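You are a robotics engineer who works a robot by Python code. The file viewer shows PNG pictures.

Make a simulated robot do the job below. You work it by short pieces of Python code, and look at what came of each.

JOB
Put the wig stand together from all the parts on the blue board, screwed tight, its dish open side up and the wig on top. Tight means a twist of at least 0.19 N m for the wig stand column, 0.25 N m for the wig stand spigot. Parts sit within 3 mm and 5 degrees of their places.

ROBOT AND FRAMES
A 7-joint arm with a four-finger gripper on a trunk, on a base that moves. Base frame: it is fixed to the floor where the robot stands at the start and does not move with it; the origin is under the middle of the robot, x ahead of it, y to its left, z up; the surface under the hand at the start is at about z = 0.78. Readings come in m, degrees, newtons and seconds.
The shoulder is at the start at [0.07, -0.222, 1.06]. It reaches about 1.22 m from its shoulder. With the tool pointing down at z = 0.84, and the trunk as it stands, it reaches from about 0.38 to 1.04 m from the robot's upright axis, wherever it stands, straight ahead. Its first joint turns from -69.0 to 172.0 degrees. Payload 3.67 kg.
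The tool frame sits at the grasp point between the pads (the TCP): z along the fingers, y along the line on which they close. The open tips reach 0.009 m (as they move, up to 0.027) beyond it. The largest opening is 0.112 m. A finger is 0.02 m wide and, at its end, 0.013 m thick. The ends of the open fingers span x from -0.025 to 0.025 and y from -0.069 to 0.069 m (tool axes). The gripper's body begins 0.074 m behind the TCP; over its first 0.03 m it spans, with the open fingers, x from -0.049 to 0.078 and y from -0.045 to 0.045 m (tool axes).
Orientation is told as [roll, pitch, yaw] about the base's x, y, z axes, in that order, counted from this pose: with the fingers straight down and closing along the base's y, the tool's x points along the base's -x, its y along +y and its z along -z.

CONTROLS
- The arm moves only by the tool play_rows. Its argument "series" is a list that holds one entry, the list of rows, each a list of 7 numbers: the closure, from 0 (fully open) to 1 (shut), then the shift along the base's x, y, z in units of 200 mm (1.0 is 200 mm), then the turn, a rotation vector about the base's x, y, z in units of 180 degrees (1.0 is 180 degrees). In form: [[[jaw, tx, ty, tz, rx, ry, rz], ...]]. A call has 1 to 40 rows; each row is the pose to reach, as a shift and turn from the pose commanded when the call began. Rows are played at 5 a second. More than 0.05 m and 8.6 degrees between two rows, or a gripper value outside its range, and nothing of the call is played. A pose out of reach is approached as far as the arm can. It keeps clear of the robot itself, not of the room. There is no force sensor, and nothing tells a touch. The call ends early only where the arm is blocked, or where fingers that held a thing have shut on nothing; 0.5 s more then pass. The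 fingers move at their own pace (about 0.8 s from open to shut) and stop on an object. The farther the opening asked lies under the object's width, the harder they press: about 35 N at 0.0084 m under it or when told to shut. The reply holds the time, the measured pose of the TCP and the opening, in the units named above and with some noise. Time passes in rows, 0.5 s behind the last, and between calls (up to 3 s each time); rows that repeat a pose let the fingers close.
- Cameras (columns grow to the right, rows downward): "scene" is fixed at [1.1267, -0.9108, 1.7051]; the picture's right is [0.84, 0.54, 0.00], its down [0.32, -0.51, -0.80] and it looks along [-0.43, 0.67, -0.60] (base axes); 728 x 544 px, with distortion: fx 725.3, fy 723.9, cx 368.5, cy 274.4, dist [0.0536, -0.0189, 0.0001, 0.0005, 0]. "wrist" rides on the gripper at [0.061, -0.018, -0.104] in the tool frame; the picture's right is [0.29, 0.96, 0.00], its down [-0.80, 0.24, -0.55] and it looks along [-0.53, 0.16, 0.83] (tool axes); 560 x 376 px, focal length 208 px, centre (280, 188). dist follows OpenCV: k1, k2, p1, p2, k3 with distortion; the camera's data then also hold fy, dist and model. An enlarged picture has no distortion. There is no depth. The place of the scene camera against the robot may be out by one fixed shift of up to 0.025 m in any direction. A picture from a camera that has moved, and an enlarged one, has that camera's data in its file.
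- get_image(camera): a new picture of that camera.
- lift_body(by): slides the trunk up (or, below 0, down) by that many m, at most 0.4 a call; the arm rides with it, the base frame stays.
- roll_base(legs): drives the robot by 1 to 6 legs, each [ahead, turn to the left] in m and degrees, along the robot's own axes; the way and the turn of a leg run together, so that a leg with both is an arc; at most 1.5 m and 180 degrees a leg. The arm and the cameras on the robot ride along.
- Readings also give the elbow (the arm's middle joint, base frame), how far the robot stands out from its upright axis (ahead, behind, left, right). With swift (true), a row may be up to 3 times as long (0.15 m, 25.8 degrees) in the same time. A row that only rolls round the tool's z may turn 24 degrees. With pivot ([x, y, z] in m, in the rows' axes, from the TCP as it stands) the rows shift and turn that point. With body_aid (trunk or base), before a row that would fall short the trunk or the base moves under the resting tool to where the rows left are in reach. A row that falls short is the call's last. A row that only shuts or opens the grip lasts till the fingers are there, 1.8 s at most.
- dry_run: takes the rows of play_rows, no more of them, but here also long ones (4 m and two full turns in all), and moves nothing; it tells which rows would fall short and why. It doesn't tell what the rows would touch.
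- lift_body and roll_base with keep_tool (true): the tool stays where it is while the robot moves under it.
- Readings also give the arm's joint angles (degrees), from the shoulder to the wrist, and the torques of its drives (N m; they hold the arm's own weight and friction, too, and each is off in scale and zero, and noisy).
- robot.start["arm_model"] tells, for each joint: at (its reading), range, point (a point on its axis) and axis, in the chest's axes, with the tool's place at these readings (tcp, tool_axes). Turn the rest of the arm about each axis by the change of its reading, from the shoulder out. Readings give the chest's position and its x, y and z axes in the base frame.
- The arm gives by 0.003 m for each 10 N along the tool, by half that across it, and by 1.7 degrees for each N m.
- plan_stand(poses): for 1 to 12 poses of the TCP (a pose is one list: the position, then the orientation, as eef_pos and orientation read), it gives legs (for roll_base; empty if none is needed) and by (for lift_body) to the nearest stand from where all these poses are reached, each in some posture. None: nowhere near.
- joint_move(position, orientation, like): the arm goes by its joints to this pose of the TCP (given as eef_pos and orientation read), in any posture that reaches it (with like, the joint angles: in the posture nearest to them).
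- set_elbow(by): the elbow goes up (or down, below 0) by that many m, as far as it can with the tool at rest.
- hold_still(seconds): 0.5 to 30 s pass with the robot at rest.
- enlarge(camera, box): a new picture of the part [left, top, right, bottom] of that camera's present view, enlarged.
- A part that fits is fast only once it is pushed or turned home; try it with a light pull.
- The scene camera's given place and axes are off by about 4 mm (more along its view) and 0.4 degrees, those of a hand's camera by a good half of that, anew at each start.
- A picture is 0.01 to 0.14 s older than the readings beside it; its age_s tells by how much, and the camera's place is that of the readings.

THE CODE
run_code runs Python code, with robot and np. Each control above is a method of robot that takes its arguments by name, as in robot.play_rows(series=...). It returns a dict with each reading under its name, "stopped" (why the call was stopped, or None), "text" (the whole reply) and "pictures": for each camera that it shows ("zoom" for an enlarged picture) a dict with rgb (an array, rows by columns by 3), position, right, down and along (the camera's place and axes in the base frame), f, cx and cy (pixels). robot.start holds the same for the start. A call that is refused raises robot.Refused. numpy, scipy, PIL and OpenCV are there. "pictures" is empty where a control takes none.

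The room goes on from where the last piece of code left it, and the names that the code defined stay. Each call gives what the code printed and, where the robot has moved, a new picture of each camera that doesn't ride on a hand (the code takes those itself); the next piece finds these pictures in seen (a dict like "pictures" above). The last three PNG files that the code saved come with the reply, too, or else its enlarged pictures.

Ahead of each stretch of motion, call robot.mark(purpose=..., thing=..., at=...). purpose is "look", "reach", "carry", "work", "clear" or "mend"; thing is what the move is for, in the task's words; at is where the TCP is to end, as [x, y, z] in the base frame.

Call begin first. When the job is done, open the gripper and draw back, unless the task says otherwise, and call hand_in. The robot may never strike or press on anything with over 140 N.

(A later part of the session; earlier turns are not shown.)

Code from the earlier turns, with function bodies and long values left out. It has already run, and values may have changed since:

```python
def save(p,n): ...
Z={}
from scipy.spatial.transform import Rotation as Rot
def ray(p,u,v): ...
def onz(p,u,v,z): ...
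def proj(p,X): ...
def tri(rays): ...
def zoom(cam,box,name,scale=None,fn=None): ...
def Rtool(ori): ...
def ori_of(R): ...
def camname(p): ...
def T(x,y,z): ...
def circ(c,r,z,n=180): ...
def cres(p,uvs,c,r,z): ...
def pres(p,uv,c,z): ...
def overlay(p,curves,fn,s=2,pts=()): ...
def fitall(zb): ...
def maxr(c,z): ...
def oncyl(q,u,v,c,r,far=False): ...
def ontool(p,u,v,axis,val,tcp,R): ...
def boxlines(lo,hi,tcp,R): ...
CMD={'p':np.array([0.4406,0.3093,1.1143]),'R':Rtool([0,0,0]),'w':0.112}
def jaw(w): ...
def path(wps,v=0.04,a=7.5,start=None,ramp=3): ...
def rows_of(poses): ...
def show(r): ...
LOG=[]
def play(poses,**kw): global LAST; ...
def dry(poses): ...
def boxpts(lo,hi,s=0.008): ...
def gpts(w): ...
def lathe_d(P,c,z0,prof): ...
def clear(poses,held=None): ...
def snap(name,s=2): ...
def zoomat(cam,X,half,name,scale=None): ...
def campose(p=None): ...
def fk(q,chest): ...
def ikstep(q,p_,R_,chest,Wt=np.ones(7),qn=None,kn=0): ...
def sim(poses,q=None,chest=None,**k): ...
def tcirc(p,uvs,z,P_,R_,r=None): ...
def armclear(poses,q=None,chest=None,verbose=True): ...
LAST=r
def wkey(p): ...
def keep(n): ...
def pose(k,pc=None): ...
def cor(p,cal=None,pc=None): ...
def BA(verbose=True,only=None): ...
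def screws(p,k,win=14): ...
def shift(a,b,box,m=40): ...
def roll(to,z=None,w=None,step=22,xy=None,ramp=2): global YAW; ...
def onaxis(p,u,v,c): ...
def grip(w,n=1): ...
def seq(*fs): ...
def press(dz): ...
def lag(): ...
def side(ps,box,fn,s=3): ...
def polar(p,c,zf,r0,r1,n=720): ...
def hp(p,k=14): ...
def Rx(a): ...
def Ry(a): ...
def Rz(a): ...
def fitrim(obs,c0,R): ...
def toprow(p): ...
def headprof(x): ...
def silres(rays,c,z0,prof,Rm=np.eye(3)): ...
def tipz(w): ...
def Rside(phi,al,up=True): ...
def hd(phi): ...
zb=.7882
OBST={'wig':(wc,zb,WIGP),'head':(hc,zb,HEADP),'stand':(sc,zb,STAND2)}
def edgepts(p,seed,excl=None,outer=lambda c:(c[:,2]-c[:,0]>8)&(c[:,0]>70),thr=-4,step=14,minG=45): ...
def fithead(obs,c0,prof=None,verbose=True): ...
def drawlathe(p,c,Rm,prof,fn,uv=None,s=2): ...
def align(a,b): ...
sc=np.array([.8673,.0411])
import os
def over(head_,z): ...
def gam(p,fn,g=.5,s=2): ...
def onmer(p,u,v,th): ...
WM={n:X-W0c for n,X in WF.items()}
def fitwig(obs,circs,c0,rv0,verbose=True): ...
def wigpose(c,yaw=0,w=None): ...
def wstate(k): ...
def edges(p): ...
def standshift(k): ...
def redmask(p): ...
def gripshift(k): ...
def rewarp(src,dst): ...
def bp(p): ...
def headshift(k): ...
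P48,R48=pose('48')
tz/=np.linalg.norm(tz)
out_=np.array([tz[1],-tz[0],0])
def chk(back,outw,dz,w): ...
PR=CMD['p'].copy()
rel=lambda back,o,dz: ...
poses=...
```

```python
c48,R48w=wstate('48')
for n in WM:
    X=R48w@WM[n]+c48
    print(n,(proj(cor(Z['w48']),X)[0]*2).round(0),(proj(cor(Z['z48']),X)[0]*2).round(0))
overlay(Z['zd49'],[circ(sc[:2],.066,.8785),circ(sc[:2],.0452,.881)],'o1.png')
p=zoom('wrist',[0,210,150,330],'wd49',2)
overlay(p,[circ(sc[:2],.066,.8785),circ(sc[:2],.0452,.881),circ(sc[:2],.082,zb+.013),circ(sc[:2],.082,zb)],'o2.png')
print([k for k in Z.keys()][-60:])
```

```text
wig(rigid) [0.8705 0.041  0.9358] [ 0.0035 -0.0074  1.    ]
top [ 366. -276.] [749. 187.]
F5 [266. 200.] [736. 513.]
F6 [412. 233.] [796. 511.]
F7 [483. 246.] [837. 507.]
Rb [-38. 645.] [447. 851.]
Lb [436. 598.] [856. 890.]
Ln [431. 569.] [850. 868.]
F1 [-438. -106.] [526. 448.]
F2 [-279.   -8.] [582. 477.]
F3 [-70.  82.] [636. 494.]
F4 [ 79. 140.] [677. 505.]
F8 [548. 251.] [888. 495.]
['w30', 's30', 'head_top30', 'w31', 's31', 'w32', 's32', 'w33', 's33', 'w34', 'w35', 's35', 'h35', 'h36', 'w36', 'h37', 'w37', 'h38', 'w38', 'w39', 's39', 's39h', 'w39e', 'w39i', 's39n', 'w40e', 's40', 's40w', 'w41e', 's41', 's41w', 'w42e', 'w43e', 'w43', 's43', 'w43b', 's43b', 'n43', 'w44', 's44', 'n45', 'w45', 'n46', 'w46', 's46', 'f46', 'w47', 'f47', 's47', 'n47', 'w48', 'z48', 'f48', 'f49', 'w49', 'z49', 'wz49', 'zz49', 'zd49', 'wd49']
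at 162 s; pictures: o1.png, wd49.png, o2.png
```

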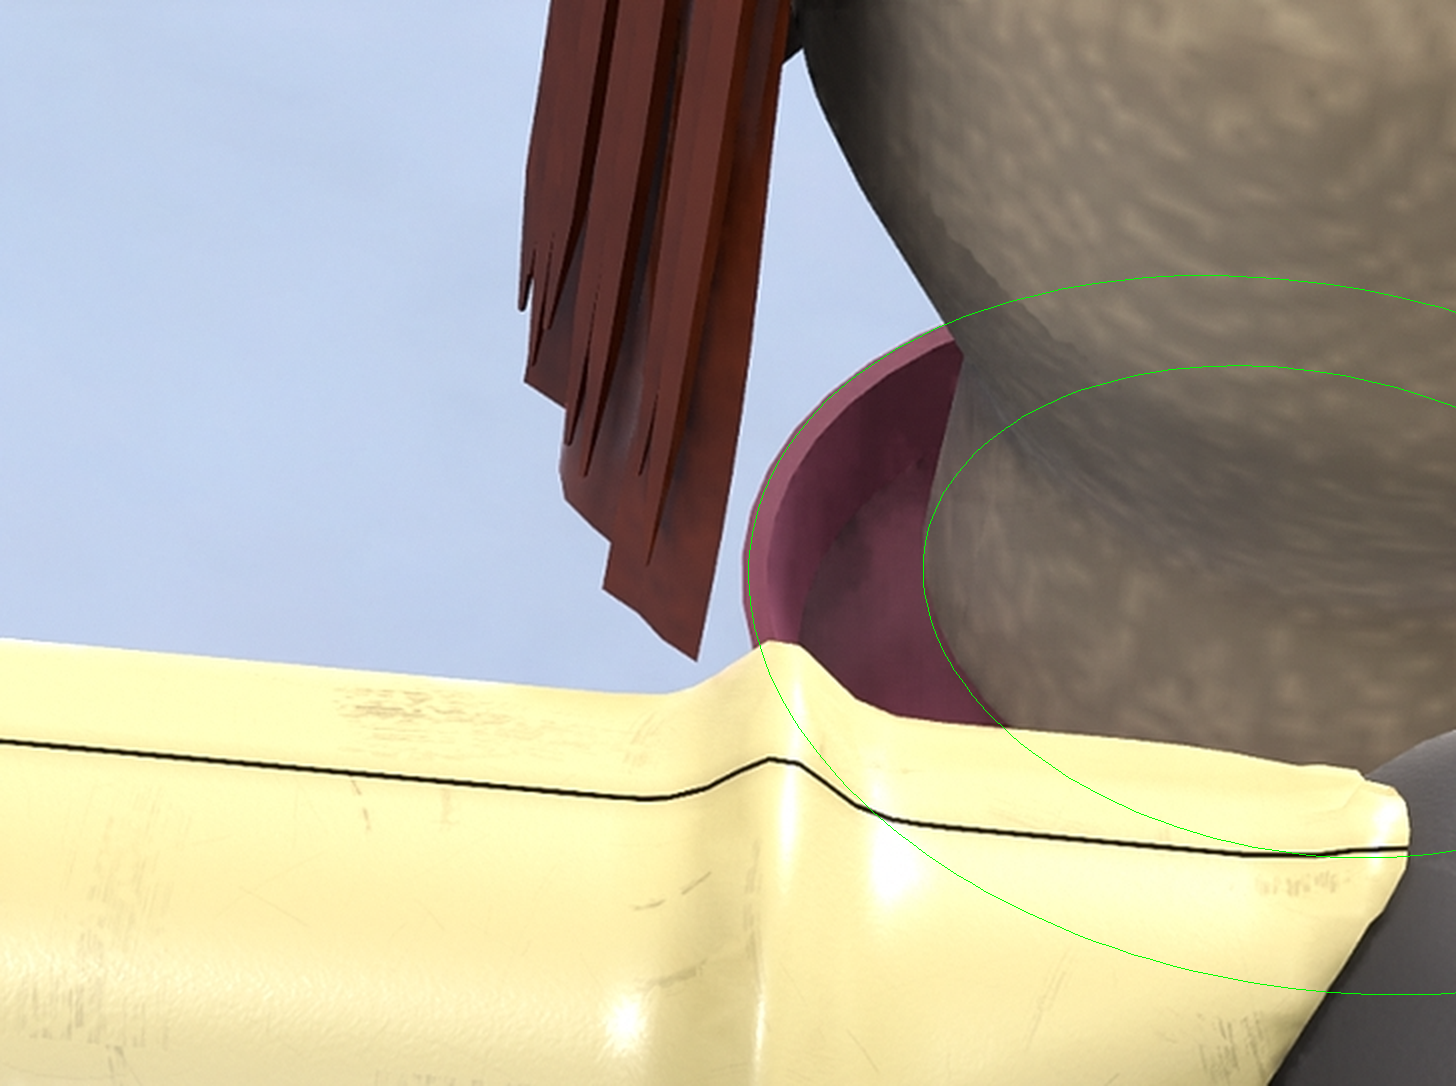

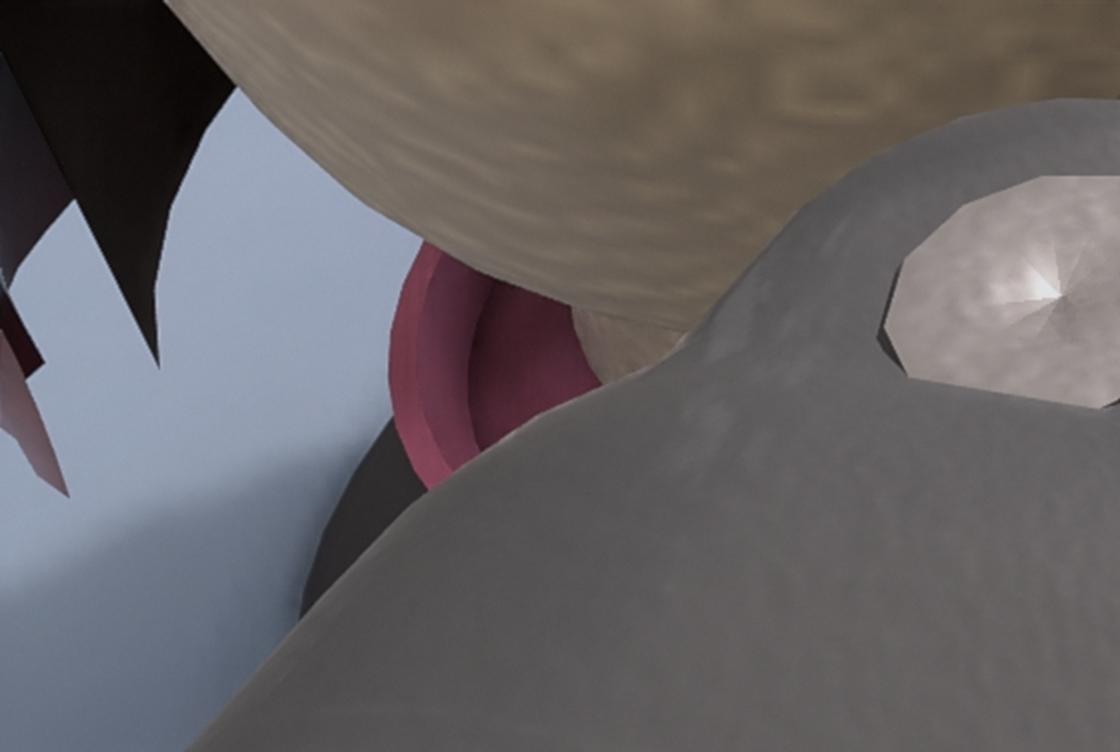

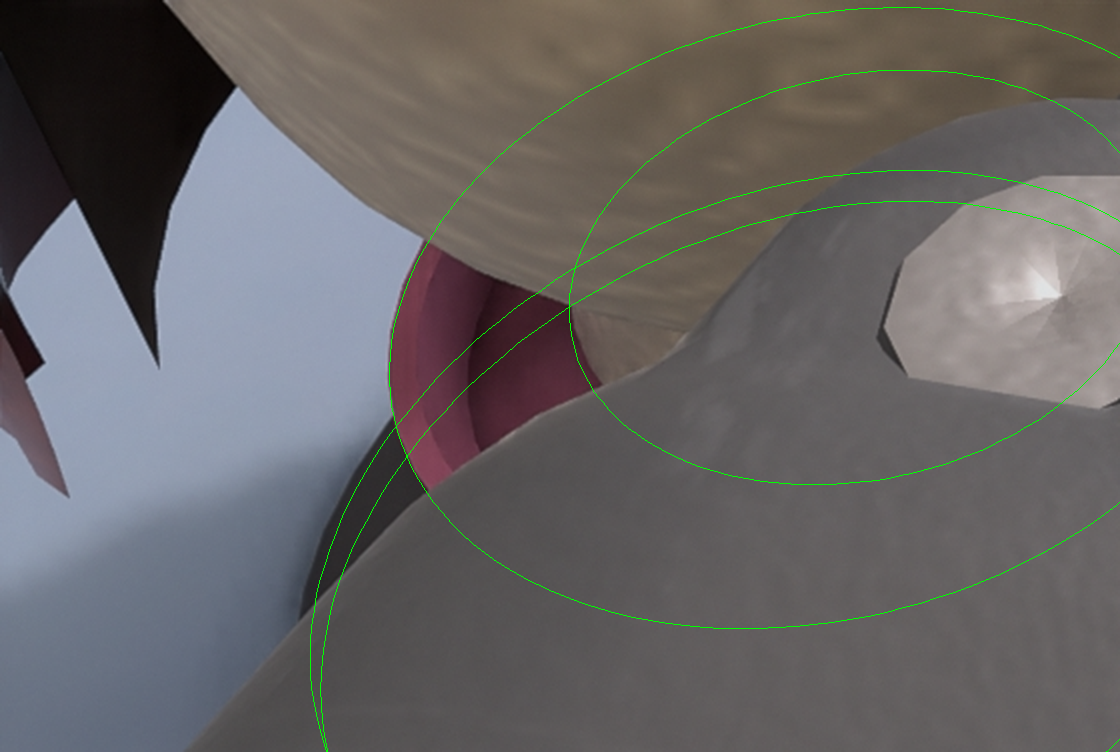

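```python
c49,R49=fitwig([(Z['z49'],{'top':(740,256),'F1':(505,507),'Rb':(428,884),'F5':(705,585),'F6':(763,586)}),(Z['zd49'],{'Rb':(697,660)}),(Z['zz49'],{'F6':(215,413),'F7':(370,403)}),(Z['w49'],{'F4':(103,185),'F5':(255,236),'F6':(385,263),'F7':(457,273)}),(Z['wd49'],{'Rb':(69,497)})],[],[.87,.03,.92],[0,0,np.radians(-72)])
c48f,R48f=fitwig([(Z['z48'],{'top':(752,188),'F1':(527,447),'F5':(737,512),'F6':(797,510)}),(Z['w48'],{'F4':(80,133),'F5':(272,196),'F6':(414,232),'F7':(490,246)})],[],[.87,.03,.92],[0,0,np.radians(-72)])
for k,c_,R_,w in (('48',c48f,R48f,.009),('49',c49,R49,.0165)):
    P,R=pose(k)
    for x in (.025,-.025):
        for y in (-w/2,-w/2-.013,w/2):
            X=R_.T@(R@np.array([x,y,tipz(w)])+P-c_)
            print(k,x,round(y,4),'r %.4f ang %.1f h %.4f'%(np.hypot(*X[:2]),np.degrees(np.arctan2(X[1],X[0])),X[2]))
    print('wig axis at z=1.03', c_+R_[:,2]*(1.03-c_[2]))
for l in LOG[-6:]: print(l[0]['joint torques'],l[0]['joint angles'])
```

```text
wig bottom [0.8717 0.0407 0.9175] axis [ 0.0174 -0.0517  0.9985] tilt 3.13 yaw -75.3 top [0.876  0.0279 1.1641] max 1.1
wig bottom [0.8726 0.0376 0.9349] axis [-0.0016  0.0114  0.9999] tilt 0.66 yaw -70.8 top [0.8722 0.0404 1.1819] max 0.5
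48 0.025 -0.0045 r 0.0817 ang 62.8 h 0.1726
48 0.025 -0.0175 r 0.0691 ang 60.5 h 0.1710
48 0.025 0.0045 r 0.0904 ang 64.1 h 0.1738
48 -0.025 -0.0045 r 0.0875 ang 64.5 h 0.1230
48 -0.025 -0.0175 r 0.0749 ang 62.6 h 0.1214
48 -0.025 0.0045 r 0.0963 ang 65.5 h 0.1242
wig axis at z=1.03 [0.8724 0.0387 1.03  ]
49 0.025 -0.0083 r 0.0795 ang 60.7 h 0.1799
49 0.025 -0.0212 r 0.0675 ang 57.0 h 0.1780
49 0.025 0.0083 r 0.0950 ang 64.0 h 0.1823
49 -0.025 -0.0083 r 0.0871 ang 60.7 h 0.1305
49 -0.025 -0.0212 r 0.0751 ang 57.4 h 0.1286
49 -0.025 0.0083 r 0.1026 ang 63.8 h 0.1328
wig axis at z=1.03 [0.8737 0.0349 1.0298]
[54.34, -2.59, 16.07, 11.74, 2.59, -0.63, 0.64] [78.2, 24.3, 121.0, 59.3, 149.6, 67.1, -81.6]
[52.97, -0.93, 16.2, 12.81, 2.37, -0.6, 0.67] [72.7, 24.2, 119.9, 58.2, 150.8, 67.5, -86.9]
[54.11, -2.34, 15.56, 14.7, 2.51, -0.21, 0.64] [70.4, 23.7, 120.0, 56.9, 150.5, 68.3, -89.5]
[53.61, 1.94, 15.77, 13.86, 2.79, -0.13, 0.52] [67.2, 22.5, 120.2, 54.2, 150.0, 69.7, -93.5]
[55.21, 0.59, 15.54, 13.16, 2.51, -0.02, 0.69] [66.4, 21.9, 120.3, 52.8, 149.9, 70.4, -94.9]
[52.94, 1.65, 14.71, 13.24, 2.15, -0.02, 0.56] [66.0, 22.4, 120.5, 51.4, 149.7, 72.1, -96.2]
at 162 s; pictures: none, as the robot has not moved
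```

```python
for i,l in enumerate(LOG):
    if i>=len(LOG)-32: print(i,l[0]['clock'],np.round(l[0]['eef_pos'],3),l[0]['opening'],l[0]['joint torques'],l[0]['joint angles'],((np.array(l[0]['eef_pos'])-l[1]['p'])*1e3).round(1))
x,R,P,A=fk(np.array(LAST['joint angles']),np.array(LAST['chest position']))
Jv=np.array([np.cross(A[i],x-P[i]) for i in range(7)]); print(np.c_[Jv,A].round(3))
T_=[]
for i in range(12):
    r=robot.get_image(camera='wrist')
    if 'joint torques' in r: T_.append(r['joint torques'])
print(np.mean(T_,0).round(2),np.std(T_,0).round(2)) if T_ else print(r.keys())
```

```text
28 81.8 [0.869 0.041 0.9  ] 0.0461 [44.35, -1.64, 13.52, 6.45, 0.42, 0.64, 0.44] [83.3, 16.5, 84.7, 72.4, 85.8, 81.0, -161.5] [2.9 0.3 5.3]
29 85.8 [0.868 0.042 0.898] 0.0461 [44.51, -1.17, 13.76, 9.38, 0.37, 0.74, 0.38] [76.2, 16.4, 96.5, 72.3, 76.6, 88.2, 162.2] [1.8 0.7 3.3]
30 94.2 [0.868 0.041 0.897] 0.0461 [48.48, -2.32, 16.38, 9.48, 0.16, 0.16, 0.44] [76.2, 16.4, 96.3, 72.3, 76.6, 88.1, 162.6] [ 1.4 -0.3  2.8]
31 102.9 [0.868 0.04  0.895] 0.0461 [48.21, -5.93, 15.01, 8.13, 0.94, 0.22, 0.49] [76.1, 16.3, 96.1, 72.1, 76.6, 88.0, 162.6] [ 1.9 -0.7  2.2]
32 111.3 [0.868 0.04  0.894] 0.0462 [44.84, -1.11, 14.45, 8.0, 0.31, 1.09, 0.48] [76.4, 16.4, 95.5, 72.1, 77.1, 87.4, 162.4] [ 1.8 -0.6  2.3]
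33 117.3 [0.868 0.041 0.895] 0.0469 [45.23, -0.23, 12.03, 3.35, -0.2, 0.62, 0.63] [82.5, 16.4, 85.5, 72.1, 84.9, 81.6, -71.3] [ 1.8 -0.3  4.7]
34 118.2 [0.868 0.041 0.895] 0.0469 [43.54, -2.22, 12.83, 6.96, 0.59, 0.67, 0.52] [81.6, 16.3, 87.0, 72.0, 83.8, 82.6, -31.5] [ 2.1 -0.2  4.6]
35 119.2 [0.869 0.042 0.896] 0.0469 [42.01, 0.11, 11.19, 7.08, 1.72, 2.11, 1.23] [80.8, 16.5, 88.5, 72.2, 82.5, 83.2, 7.3] [2.6 0.9 5. ]
36 119.7 [0.867 0.039 0.891] 0.0627 [50.14, -3.59, 16.25, 6.19, 0.42, 0.04, 0.6] [80.6, 16.5, 88.5, 72.2, 82.7, 83.4, 8.1] [ 1.  -2.3  0.3]
37 124.5 [ 0.806 -0.385  0.832] 0.112 [33.54, 22.11, 15.74, 10.47, 1.82, 0.53, 0.47] [45.8, 55.6, 117.2, 67.6, 154.6, 66.0, -104.4] [-0.2 -1.6  2.1]
38 126.2 [ 0.824 -0.297  0.816] 0.112 [35.04, 17.87, 16.52, 11.66, 1.72, 0.45, 0.67] [46.4, 51.1, 115.7, 70.6, 152.4, 58.9, -102.3] [ 0.5 -0.1 -0.7]
39 128.6 [ 0.825 -0.299  0.817] 0.0941 [35.44, 14.0, 16.41, 12.12, 2.22, 1.04, 0.63] [46.3, 51.2, 115.9, 70.6, 152.6, 58.8, -102.5] [ 1.6 -2.1  0.3]
40 129.3 [ 0.824 -0.298  0.818] 0.0893 [36.21, 15.11, 16.02, 12.09, 1.81, 0.13, 0.35] [46.1, 51.2, 116.0, 70.8, 152.7, 58.7, -102.7] [-1.   0.8  0.9]
41 131.2 [ 0.824 -0.298  0.858] 0.0893 [41.06, 16.8, 20.65, 11.94, 3.07, 0.63, 0.49] [48.0, 53.6, 115.9, 74.8, 152.0, 57.2, -99.2] [-0.9  1.4  0.4]
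42 135.9 [0.864 0.028 0.975] 0.0893 [48.18, 3.06, 22.23, 13.14, 1.86, -0.49, 0.41] [61.7, 36.5, 106.2, 85.0, 141.0, 32.9, -77.3] [-1.7  0.7  1.1]
43 137.3 [0.866 0.03  0.929] 0.0893 [47.59, 4.93, 21.5, 13.1, 1.77, -0.29, 0.55] [57.8, 34.8, 108.1, 81.9, 141.2, 34.4, -81.6] [-0.6  2.6  0.3]
44 138.7 [0.866 0.03  0.907] 0.0893 [43.07, 4.72, 19.29, 12.81, 1.55, 0.37, 0.47] [56.0, 34.0, 109.0, 80.4, 141.2, 35.0, -83.8] [-0.5  3.   0.9]
45 139.3 [0.866 0.03  0.907] 0.0893 [38.13, 3.81, 14.53, 10.72, 0.62, 0.14, 0.62] [56.4, 34.0, 108.2, 80.2, 142.3, 34.8, -84.6] [-0.5  3.   4.3]
46 139.9 [0.866 0.03  0.907] 0.0893 [29.8, 5.98, 8.43, 6.59, -0.52, 0.05, 0.54] [56.3, 33.9, 108.4, 80.0, 142.3, 34.9, -84.8] [-0.5  1.9  8.8]
47 141.0 [0.865 0.03  0.91 ] 0.0889 [47.62, 2.57, 21.67, 15.7, 2.24, -0.15, 0.64] [56.9, 34.2, 107.8, 80.6, 141.9, 34.5, -83.6] [-1.6  1.8  0.1]
48 141.5 [0.865 0.029 0.908] 0.0889 [43.6, 1.86, 17.65, 12.32, 1.58, -0.1, 0.78] [56.5, 34.0, 108.2, 80.3, 142.0, 34.7, -84.2] [-1.4  0.5  2.2]
49 142.3 [0.865 0.031 0.906] 0.1122 [43.75, 3.51, 16.37, 13.36, 1.29, -0.03, 0.49] [56.6, 34.0, 107.9, 80.2, 141.9, 34.6, -83.9] [-1.2  2.3  0.4]
50 145.6 [ 0.669 -0.064  0.934] 0.0396 [43.75, 4.49, 14.5, 12.8, 2.12, 0.52, 0.55] [57.5, 32.4, 107.2, 74.1, 151.8, 103.5, -99.2] [-2.1  0.5  0.2]
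51 147.3 [ 0.618 -0.032  0.936] 0.0361 [42.12, 3.05, 16.05, 12.92, 2.26, 0.51, 0.45] [54.8, 32.5, 108.2, 81.8, 150.0, 100.9, -105.5] [-0.6  0.8  0.7]
52 148.4 [ 0.617 -0.032  0.936] 0.0094 [39.56, 1.6, 15.1, 12.89, 1.47, 0.15, 0.01] [55.0, 32.5, 107.9, 81.7, 150.2, 101.0, -104.7] [-1.7  0.7  1. ]
53 150.1 [ 0.618 -0.031  0.984] 0.0094 [41.05, 3.56, 16.59, 13.01, 2.53, 0.24, 0.75] [57.0, 33.7, 109.3, 85.1, 152.7, 99.7, -101.9] [-1.5  1.6 -0.4]
54 154.7 [0.957 0.007 1.298] 0.0094 [54.34, -2.59, 16.07, 11.74, 2.59, -0.63, 0.64] [78.2, 24.3, 121.0, 59.3, 149.6, 67.1, -81.6] [-1.8  1.   2.2]
55 156.4 [0.958 0.007 1.2  ] 0.0094 [52.97, -0.93, 16.2, 12.81, 2.37, -0.6, 0.67] [72.7, 24.2, 119.9, 58.2, 150.8, 67.5, -86.9] [-2.6  3.3 -0.8]
56 157.7 [0.96  0.004 1.16 ] 0.0094 [54.11, -2.34, 15.56, 14.7, 2.51, -0.21, 0.64] [70.4, 23.7, 120.0, 56.9, 150.5, 68.3, -89.5] [-0.8  2.5 -0.6]
57 159.5 [0.962 0.004 1.101] 0.0088 [53.61, 1.94, 15.77, 13.86, 2.79, -0.13, 0.52] [67.2, 22.5, 120.2, 54.2, 150.0, 69.7, -93.5] [-0.6  2.5 -0.1]
58 160.5 [0.963 0.003 1.083] 0.0088 [55.21, 0.59, 15.54, 13.16, 2.51, -0.02, 0.69] [66.4, 21.9, 120.3, 52.8, 149.9, 70.4, -94.9] [-0.5  2.1 -0.9]
59 162.3 [ 0.965 -0.013  1.07 ] 0.0165 [52.94, 1.65, 14.71, 13.24, 2.15, -0.02, 0.56] [66.0, 22.4, 120.5, 51.4, 149.7, 72.1, -96.2] [-1.6  4.2 -0.2]
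[[ 0.19   0.     0.895  0.    -1.     0.   ]
 [ 0.189 -0.895 -0.084 -0.406 -0.    -0.914]
 [ 0.15  -0.176  0.516  0.845 -0.381 -0.376]
 [-0.323  0.38   0.27   0.173 -0.469  0.866]
 [-0.005 -0.001  0.211  0.923  0.385  0.024]
 [-0.221 -0.018 -0.005 -0.024 -0.004  1.   ]
 [ 0.     0.     0.    -0.082  0.997  0.002]]
dict_keys(['stopped', 'text', 'taken', 'pictures'])
at 162 s; pictures: none, as the robot has not moved
```

```python
poses=[(rel(0.023,.0003,-.0135),CMD['R'],.016),(rel(0.029,-.0005,-.013),CMD['R'],.016),(rel(0.032,-.001,-.013),CMD['R'],.016)]
play(poses)
keep('50'); print(headshift('50'))
snap('w50')
p=zoom('scene',[440,280,540,355],'zd50',2); p=zoom('wrist',[0,210,150,330],'wd50',2); p=zoom('scene',[550,240,625,305],'zz50',2)
for f_ in ('zd50','wd50','zz50'): os.remove(f_+'.png')
zoom('wrist',[220,115,370,255],'wz50',2)
zoom('scene',[435,130,675,370],'z50',2)
```

```text
stopped None | t 163.1 pos [0.9626, -0.0283, 1.0701] ori [89.4, 82.5, 4.3] open 0.0165
  q [65.9, 23.4, 120.7, 51.9, 149.7, 72.7, -96.1] tau [55.41, 3.28, 15.36, 12.06, 2.49, -0.16, 0.5] elbow [0.527, -0.3997, 1.0768] chest [0.0005, -0.0008, 1.2603]
  cmd [ 0.9653 -0.0307  1.0711] [94.3 82.7  9.2] 0.016 err mm [-2.7  2.4 -1. ]
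campose [ 0.964  -0.0268  1.072 ] [89.14 82.39  3.94] minus cmd [-1.3  3.9  0.9]
[-6.64 -1.53  0.19]
at 163 s; pictures: scene, w50.png, wz50.png, z50.png
```

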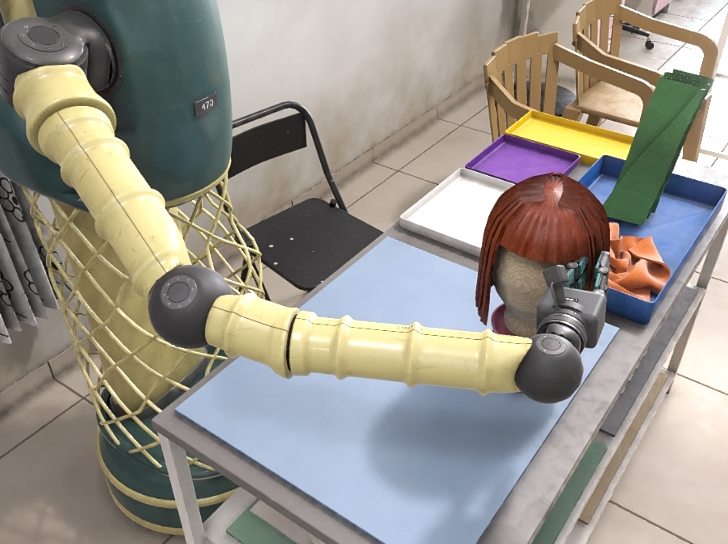

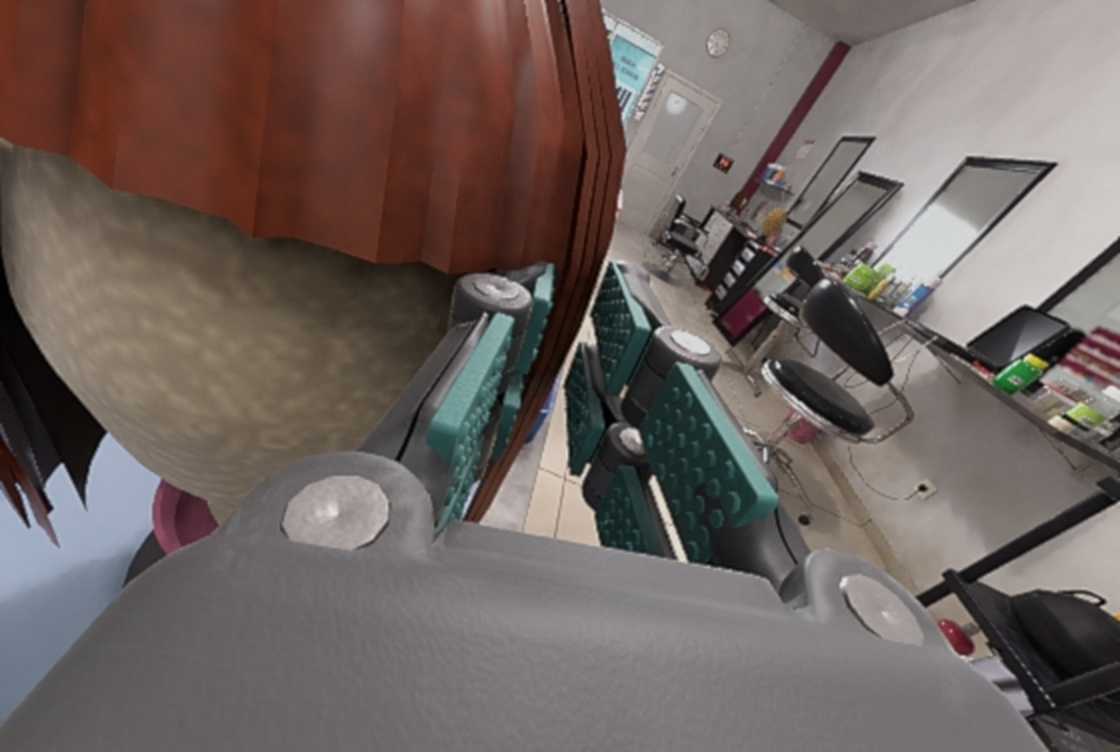

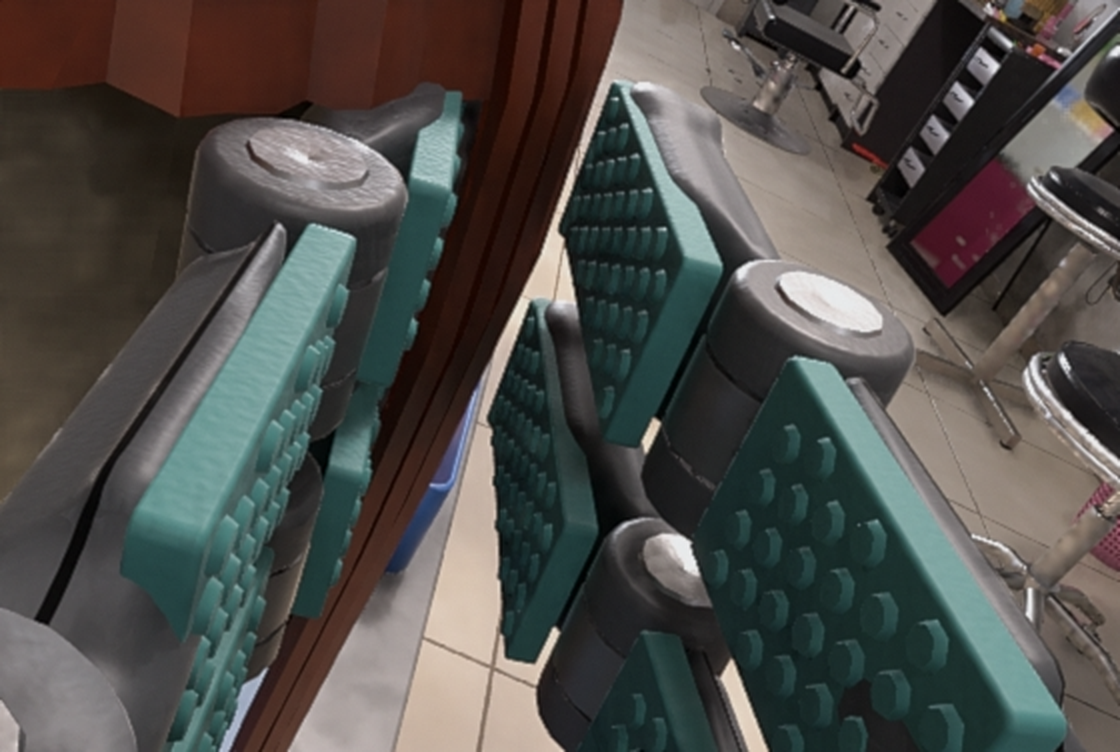

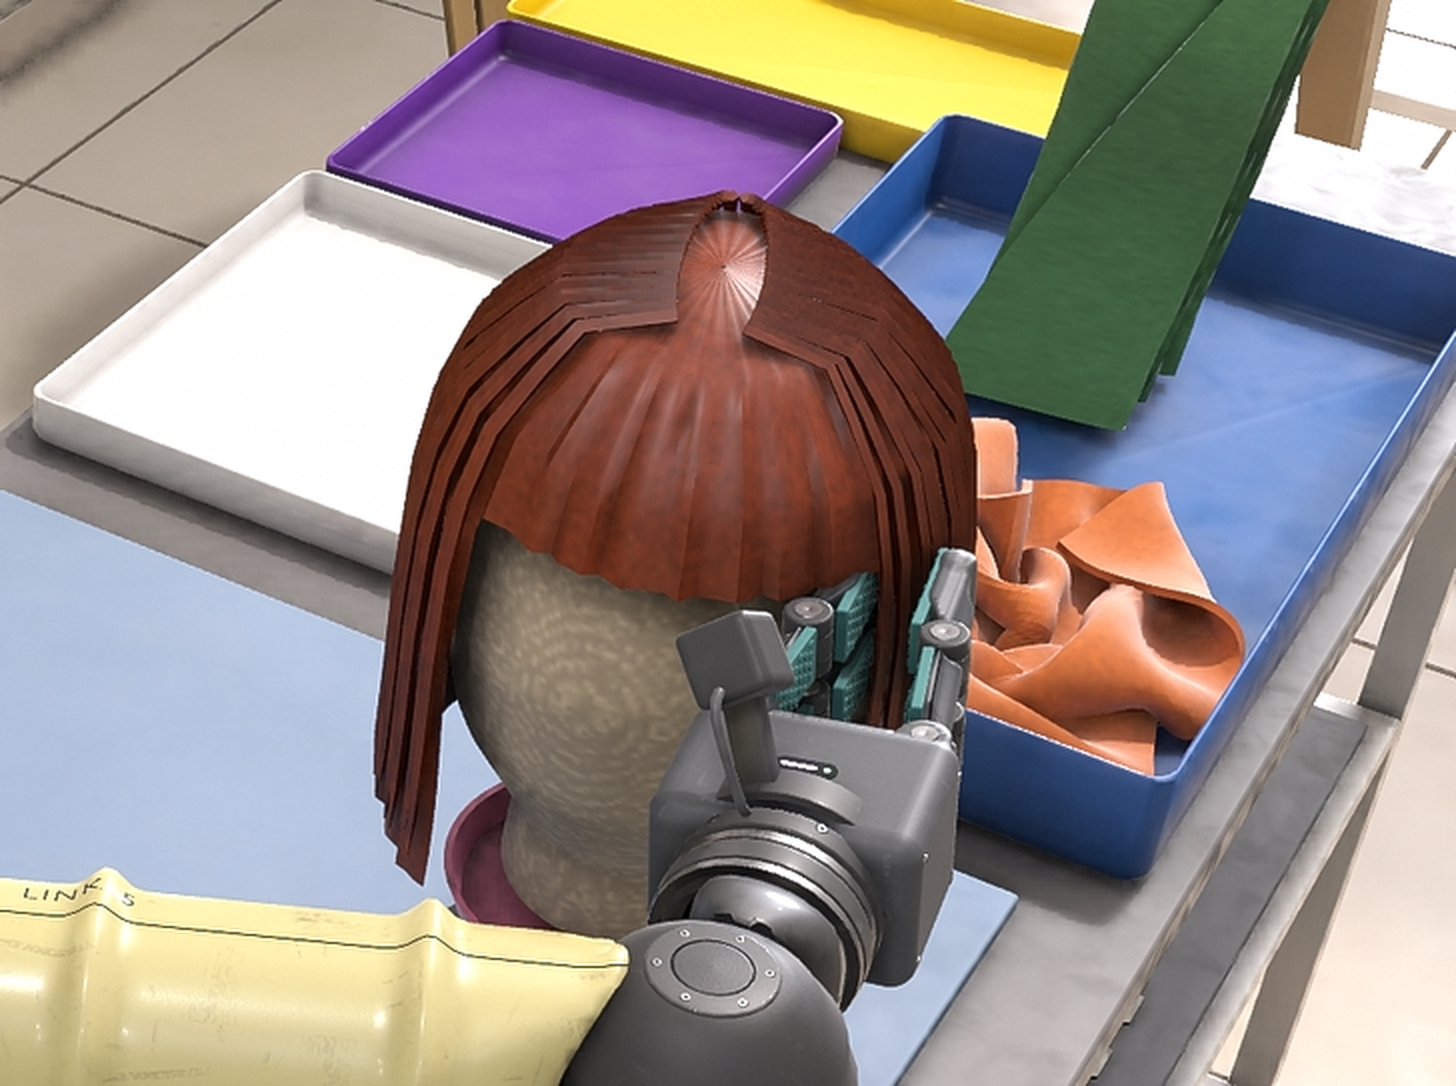

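```python
c50,R50=fitwig([(Z['z50'],{'top':(724,266),'F1':(482,518),'Rb':(421,886),'F5':(677,601),'F6':(738,602)}),(Z['w50'],{'F4':(112,188),'F5':(253,237),'F6':(378,263),'F7':(451,274),'Rb':(59,547)})],[],[.87,.03,.92],[0,0,np.radians(-78)])
def relfinger(k,c_,R_,w):
    P,R=pose(k)
    for x in (.025,-.025):
        for y in (-w/2,-w/2-.013,w/2):
            X=R_.T@(R@np.array([x,y,tipz(w)])+P-c_)
            print(k,x,round(y,4),'r %.4f ang %.1f h %.4f'%(np.hypot(*X[:2]),np.degrees(np.arctan2(X[1],X[0])),X[2]))
    print('wig axis at z=1.03', c_+R_[:,2]*(1.03-c_[2]))
relfinger('50',c50,R50,.0165)
overlay(Z['zd50'],[circ(sc[:2],.066,.8785),circ(sc[:2],.0452,.881),circ(sc[:2],.082,zb+.013),circ(sc[:2],.082,zb)],'o1.png')
overlay(Z['wd50'],[circ(sc[:2],.066,.8785),circ(sc[:2],.0452,.881),circ(sc[:2],.082,zb+.013),circ(sc[:2],.082,zb)],'o2.png')
drawlathe(Z['w50'],np.r_[sc[:2],.881],np.eye(3),OBST['head'][2],'o3.png')
```

```text
wig bottom [0.8715 0.0393 0.9198] axis [ 0.0105 -0.0916  0.9957] tilt 5.29 yaw -77.0 top [0.8741 0.0167 1.1658] max 1.6
50 0.025 -0.0083 r 0.0805 ang 59.8 h 0.1796
50 0.025 -0.0212 r 0.0688 ang 55.7 h 0.1778
50 0.025 0.0083 r 0.0958 ang 63.6 h 0.1818
50 -0.025 -0.0083 r 0.0885 ang 58.7 h 0.1303
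50 -0.025 -0.0212 r 0.0769 ang 54.8 h 0.1285
50 -0.025 0.0083 r 0.1037 ang 62.3 h 0.1325
wig axis at z=1.03 [0.8726 0.0292 1.0295]
at 163 s; pictures: o1.png, o2.png, o3.png
```

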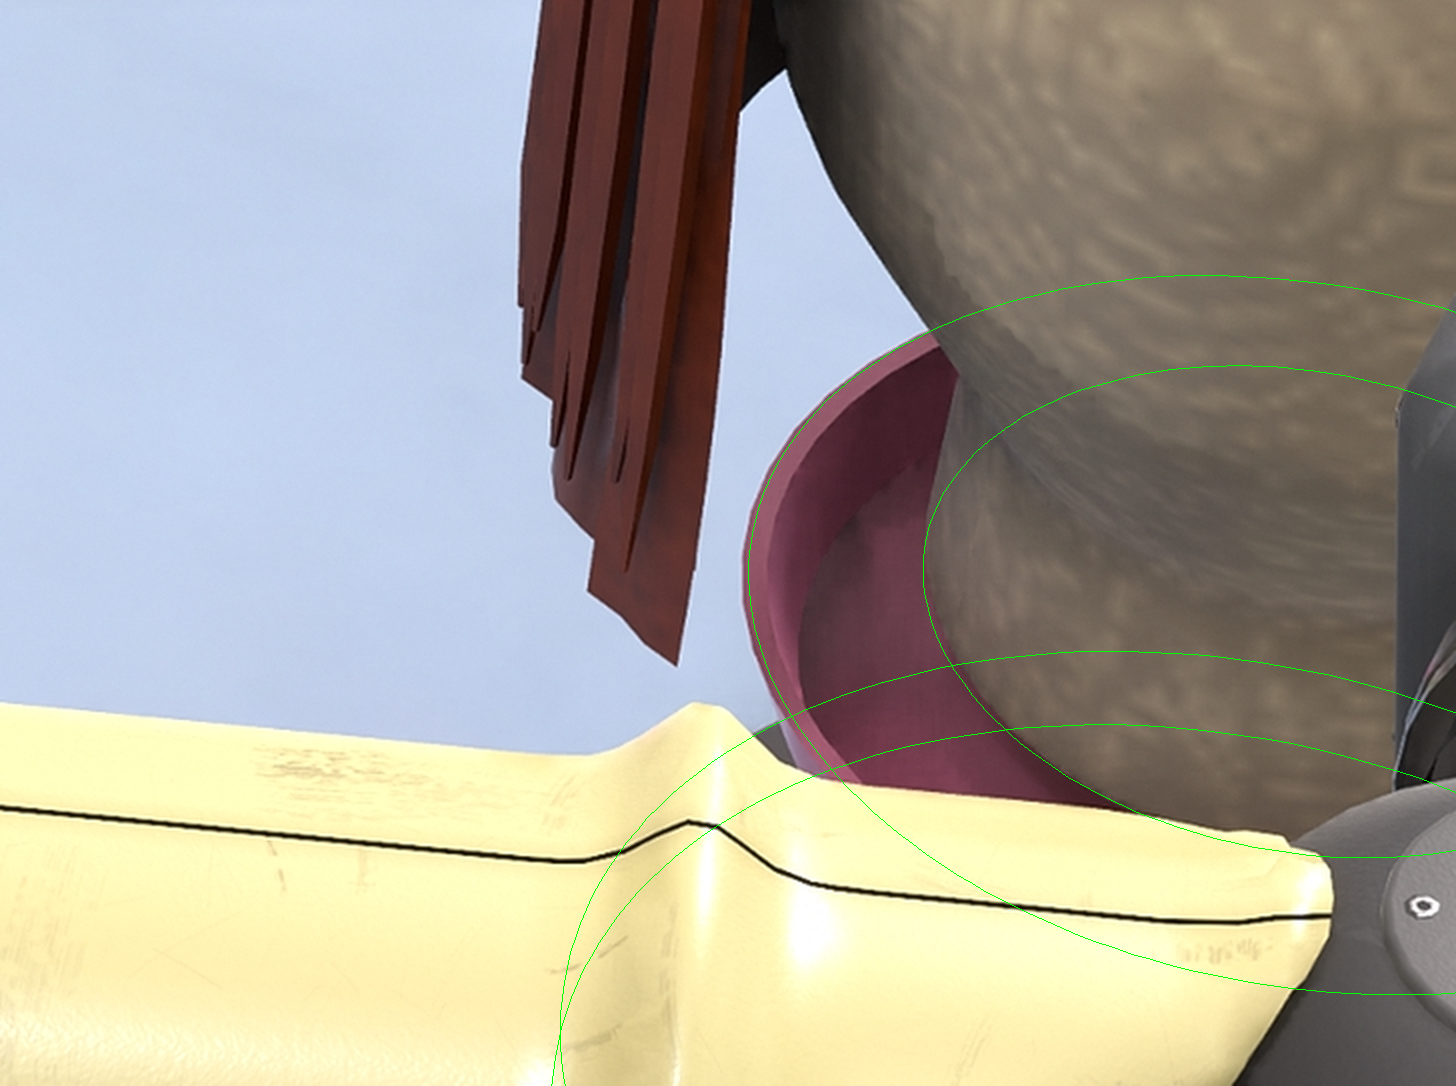

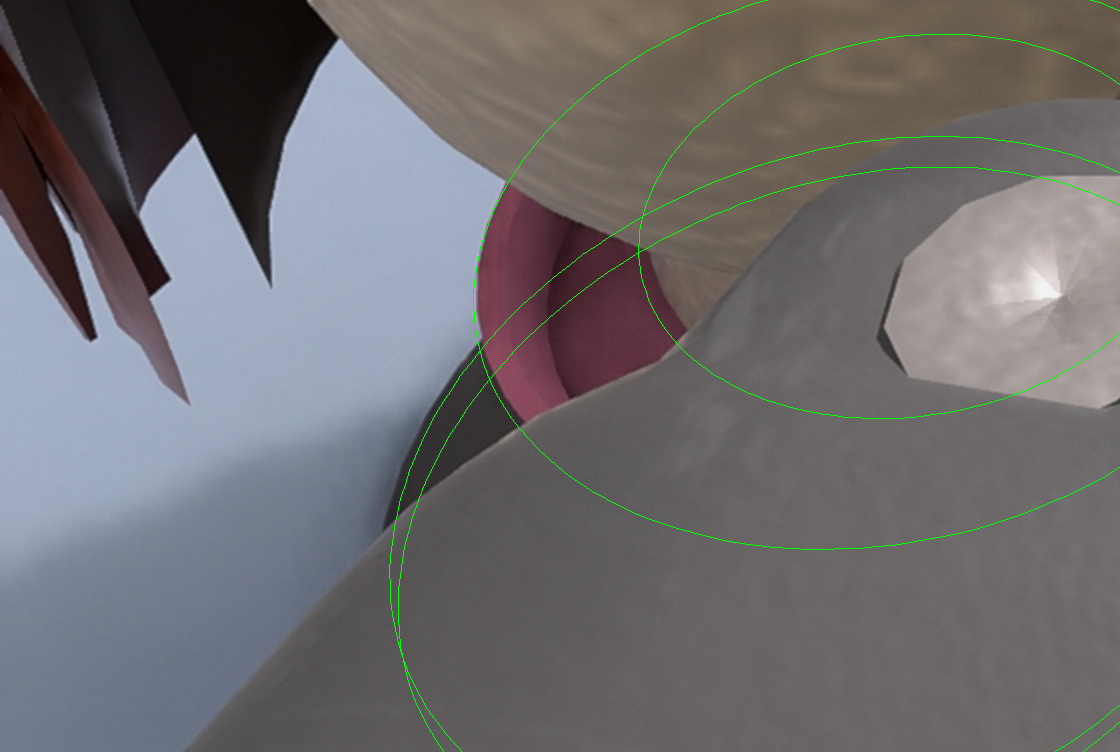

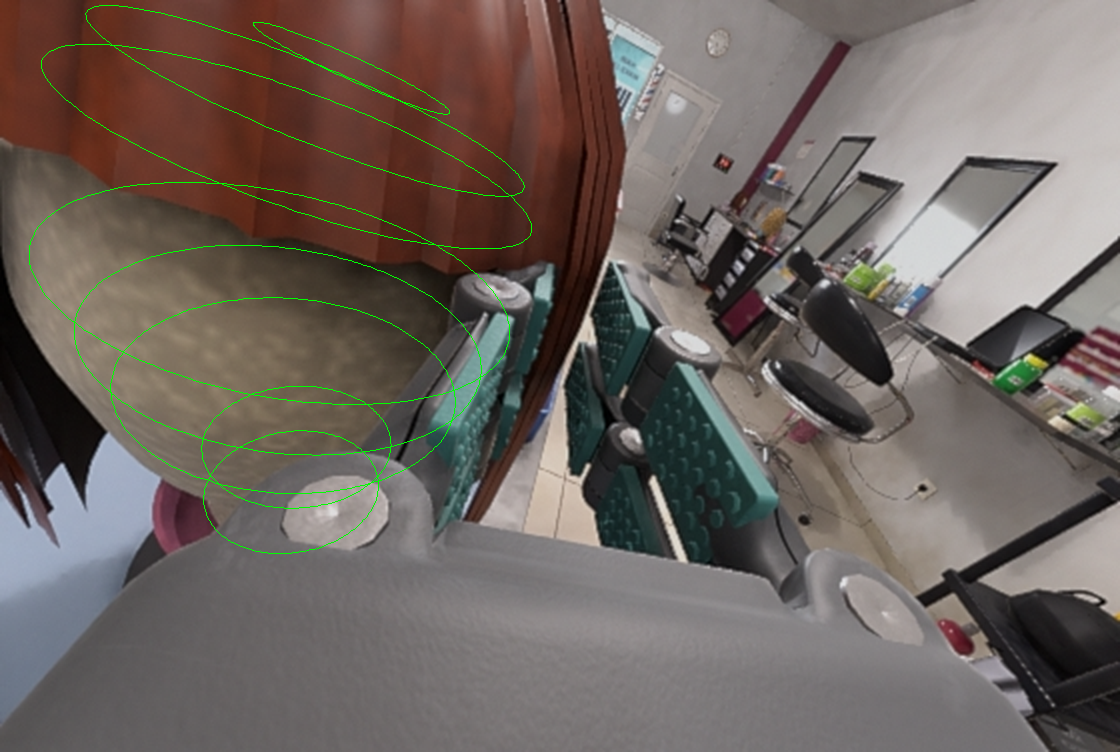

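```python
P50,R50t=pose('50')
piv=np.array([0,-.00825,.027]); X0=CMD['p']+CMD['R']@piv; RC0=CMD['R'].copy()
off=P50-CMD['p']
def about(yaw,d=(0,0,0),w=.016,pitch=0):
    R_=Rz(yaw)@Rot.from_rotvec(-out_*np.radians(pitch)).as_matrix()@RC0
    return X0+np.array(d)-R_@np.array([0,-w/2-.00025,.027]),R_,w
for a in (0,11,22,30):
  for dz in (0,-.02,-.038):
    p_,R_,w=about(a,(0,0,dz)); g=gpts(w); P=g@R_.T+p_+off
    d=lathe_d(P,*OBST['head']); i=d.argmin()
    pts=np.array([[0.025,y,z] for y in np.linspace(-w/2-.013,-w/2,14) for z in np.linspace(.027-.035,.027,36)])@R_.T+p_+off
    r=np.linalg.norm(pts[:,:2]-sc[:2],axis=1)
    print(a,dz,'head gap %.1f'%(d[i]*1e3),g[i].round(3),'top face r min %.4f'%r.min())
poses=path([about(8),about(16,w=.018),about(24,w=.02)],v=.01,a=5,ramp=2)
clear(poses); Q=armclear(poses,np.array(LAST['joint angles'])); dry(poses)
print([np.round((p_+R_@np.array([0,-w/2-.00025,.027])-X0)*1e3,1).tolist() for p_,R_,w in poses])
print(Rz(90).round(2))
```

```text
0 0 head gap 7.7 [-0.025 -0.021  0.027] top face r min 0.0827
0 -0.02 head gap 4.6 [-0.019 -0.021  0.027] top face r min 0.0827
0 -0.038 head gap 2.9 [ 0.    -0.021  0.027] top face r min 0.0827
11 0 head gap 8.8 [-0.025 -0.021  0.027] top face r min 0.0848
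11 -0.02 head gap 5.8 [-0.019 -0.021  0.027] top face r min 0.0848
11 -0.038 head gap 4.5 [ 0.    -0.021  0.027] top face r min 0.0848
22 0 head gap 10.2 [-0.025 -0.021  0.027] top face r min 0.0873
22 -0.02 head gap 7.3 [-0.019 -0.021  0.027] top face r min 0.0873
22 -0.038 head gap 6.4 [ 0.    -0.021  0.027] top face r min 0.0873
30 0 head gap 11.3 [-0.025 -0.021  0.027] top face r min 0.0893
30 -0.02 head gap 8.6 [-0.019 -0.021  0.027] top face r min 0.0893
30 -0.038 head gap 7.9 [ 0.    -0.021  0.027] top face r min 0.0893
6 rows; clearance {'stand': (np.float64(142.2), 0), 'head': (np.float64(10.8), 0), 'board': (np.float64(231.2), 0)}
 arm {'stand': (248, 3), 'head': (129, 3), 'table': (220, 0)} q [-1297.   334.  -256.  -563.  2616.   249.  -945.] margin [-1231.  -187.  -109.  -565. -2452.  -134.  -773.] elbow [0.34 0.04 1.63]
would fall short: row 5, 6 (row 5: the arm is stretched; short by 0.003 m and 5.0 degrees; no clear posture reaches the last pose from here; it does with the base 0.1 m ahead and 0.0 to the left; it does with the tool turned by [3.0, 2.0, -30.0] degrees about the base axes; with body_aid the robot looks for a place from which the rows are in reach)
[[-0.1, -0.0, 0.0], [-0.0, -0.0, 0.0], [-0.1, -0.0, -0.0], [-0.0, -0.0, 0.0], [-0.0, -0.0, 0.0], [0.0, 0.0, -0.0]]
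[[ 0. -1.  0.]
 [ 1.  0.  0.]
 [ 0.  0.  1.]]
at 163 s; pictures: scene
```

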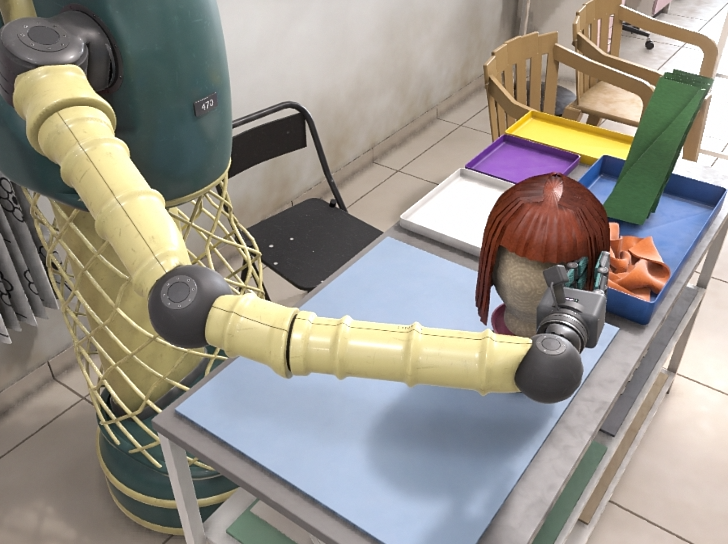

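```python
for yaw,pit in ((12,0),(14,0),(16,0),(16,8),(16,15),(18,20)):
    poses=path([about(yaw/2,pitch=pit/2),about(yaw,w=.016,pitch=pit)],v=.01,a=4,ramp=2)
    print(yaw,pit); Q=armclear(poses,np.array(LAST['joint angles']))
zoom('scene',[555,245,615,305],'zz50b',2)
zoom('wrist',[245,125,305,165],'wz50b',2)
zoom('wrist',[230,175,290,235],'wz50c',2)
```

```text
12 0
 arm {'stand': (262, 4), 'head': (176, 4), 'table': (218, 0)} q [  72.   14.  119.   31.  150.   94. -101.] margin [98. 37. 26. 29. 13. 21. 71.] elbow [ 0.56 -0.32  1.12]
14 0
 arm {'stand': (258, 4), 'head': (169, 4), 'table': (218, 0)} q [  73.   11.  119.   25.  150.   98. -102.] margin [97. 34. 26. 23. 13. 17. 70.] elbow [ 0.57 -0.29  1.13]
16 0
 arm {'stand': (254, 4), 'head': (157, 4), 'table': (219, 0)} q [  75.    8.  118.   17.  150.  104. -104.] margin [95. 31. 26. 15. 13. 11. 68.] elbow [ 0.58 -0.26  1.14]
16 8
 arm {'stand': (269, 0), 'head': (170, 5), 'table': (220, 0)} q [  76.   11.  115.   24.  146.   99. -102.] margin [94. 34. 27. 22. 14. 16. 70.] elbow [ 0.58 -0.29  1.15]
16 15
 arm {'stand': (271, 0), 'head': (177, 6), 'table': (221, 0)} q [  77.   13.  112.   29.  142.   97. -101.] margin [93. 36. 27. 27. 14. 18. 71.] elbow [ 0.57 -0.31  1.16]
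18 20
 arm {'stand': (271, 0), 'head': (174, 7), 'table': (221, 0)} q [  79.   12.  110.   27.  140.   98. -102.] margin [91. 35. 27. 25. 15. 17. 70.] elbow [ 0.58 -0.3   1.18]
at 163 s; pictures: zz50b.png, wz50b.png, wz50c.png
```

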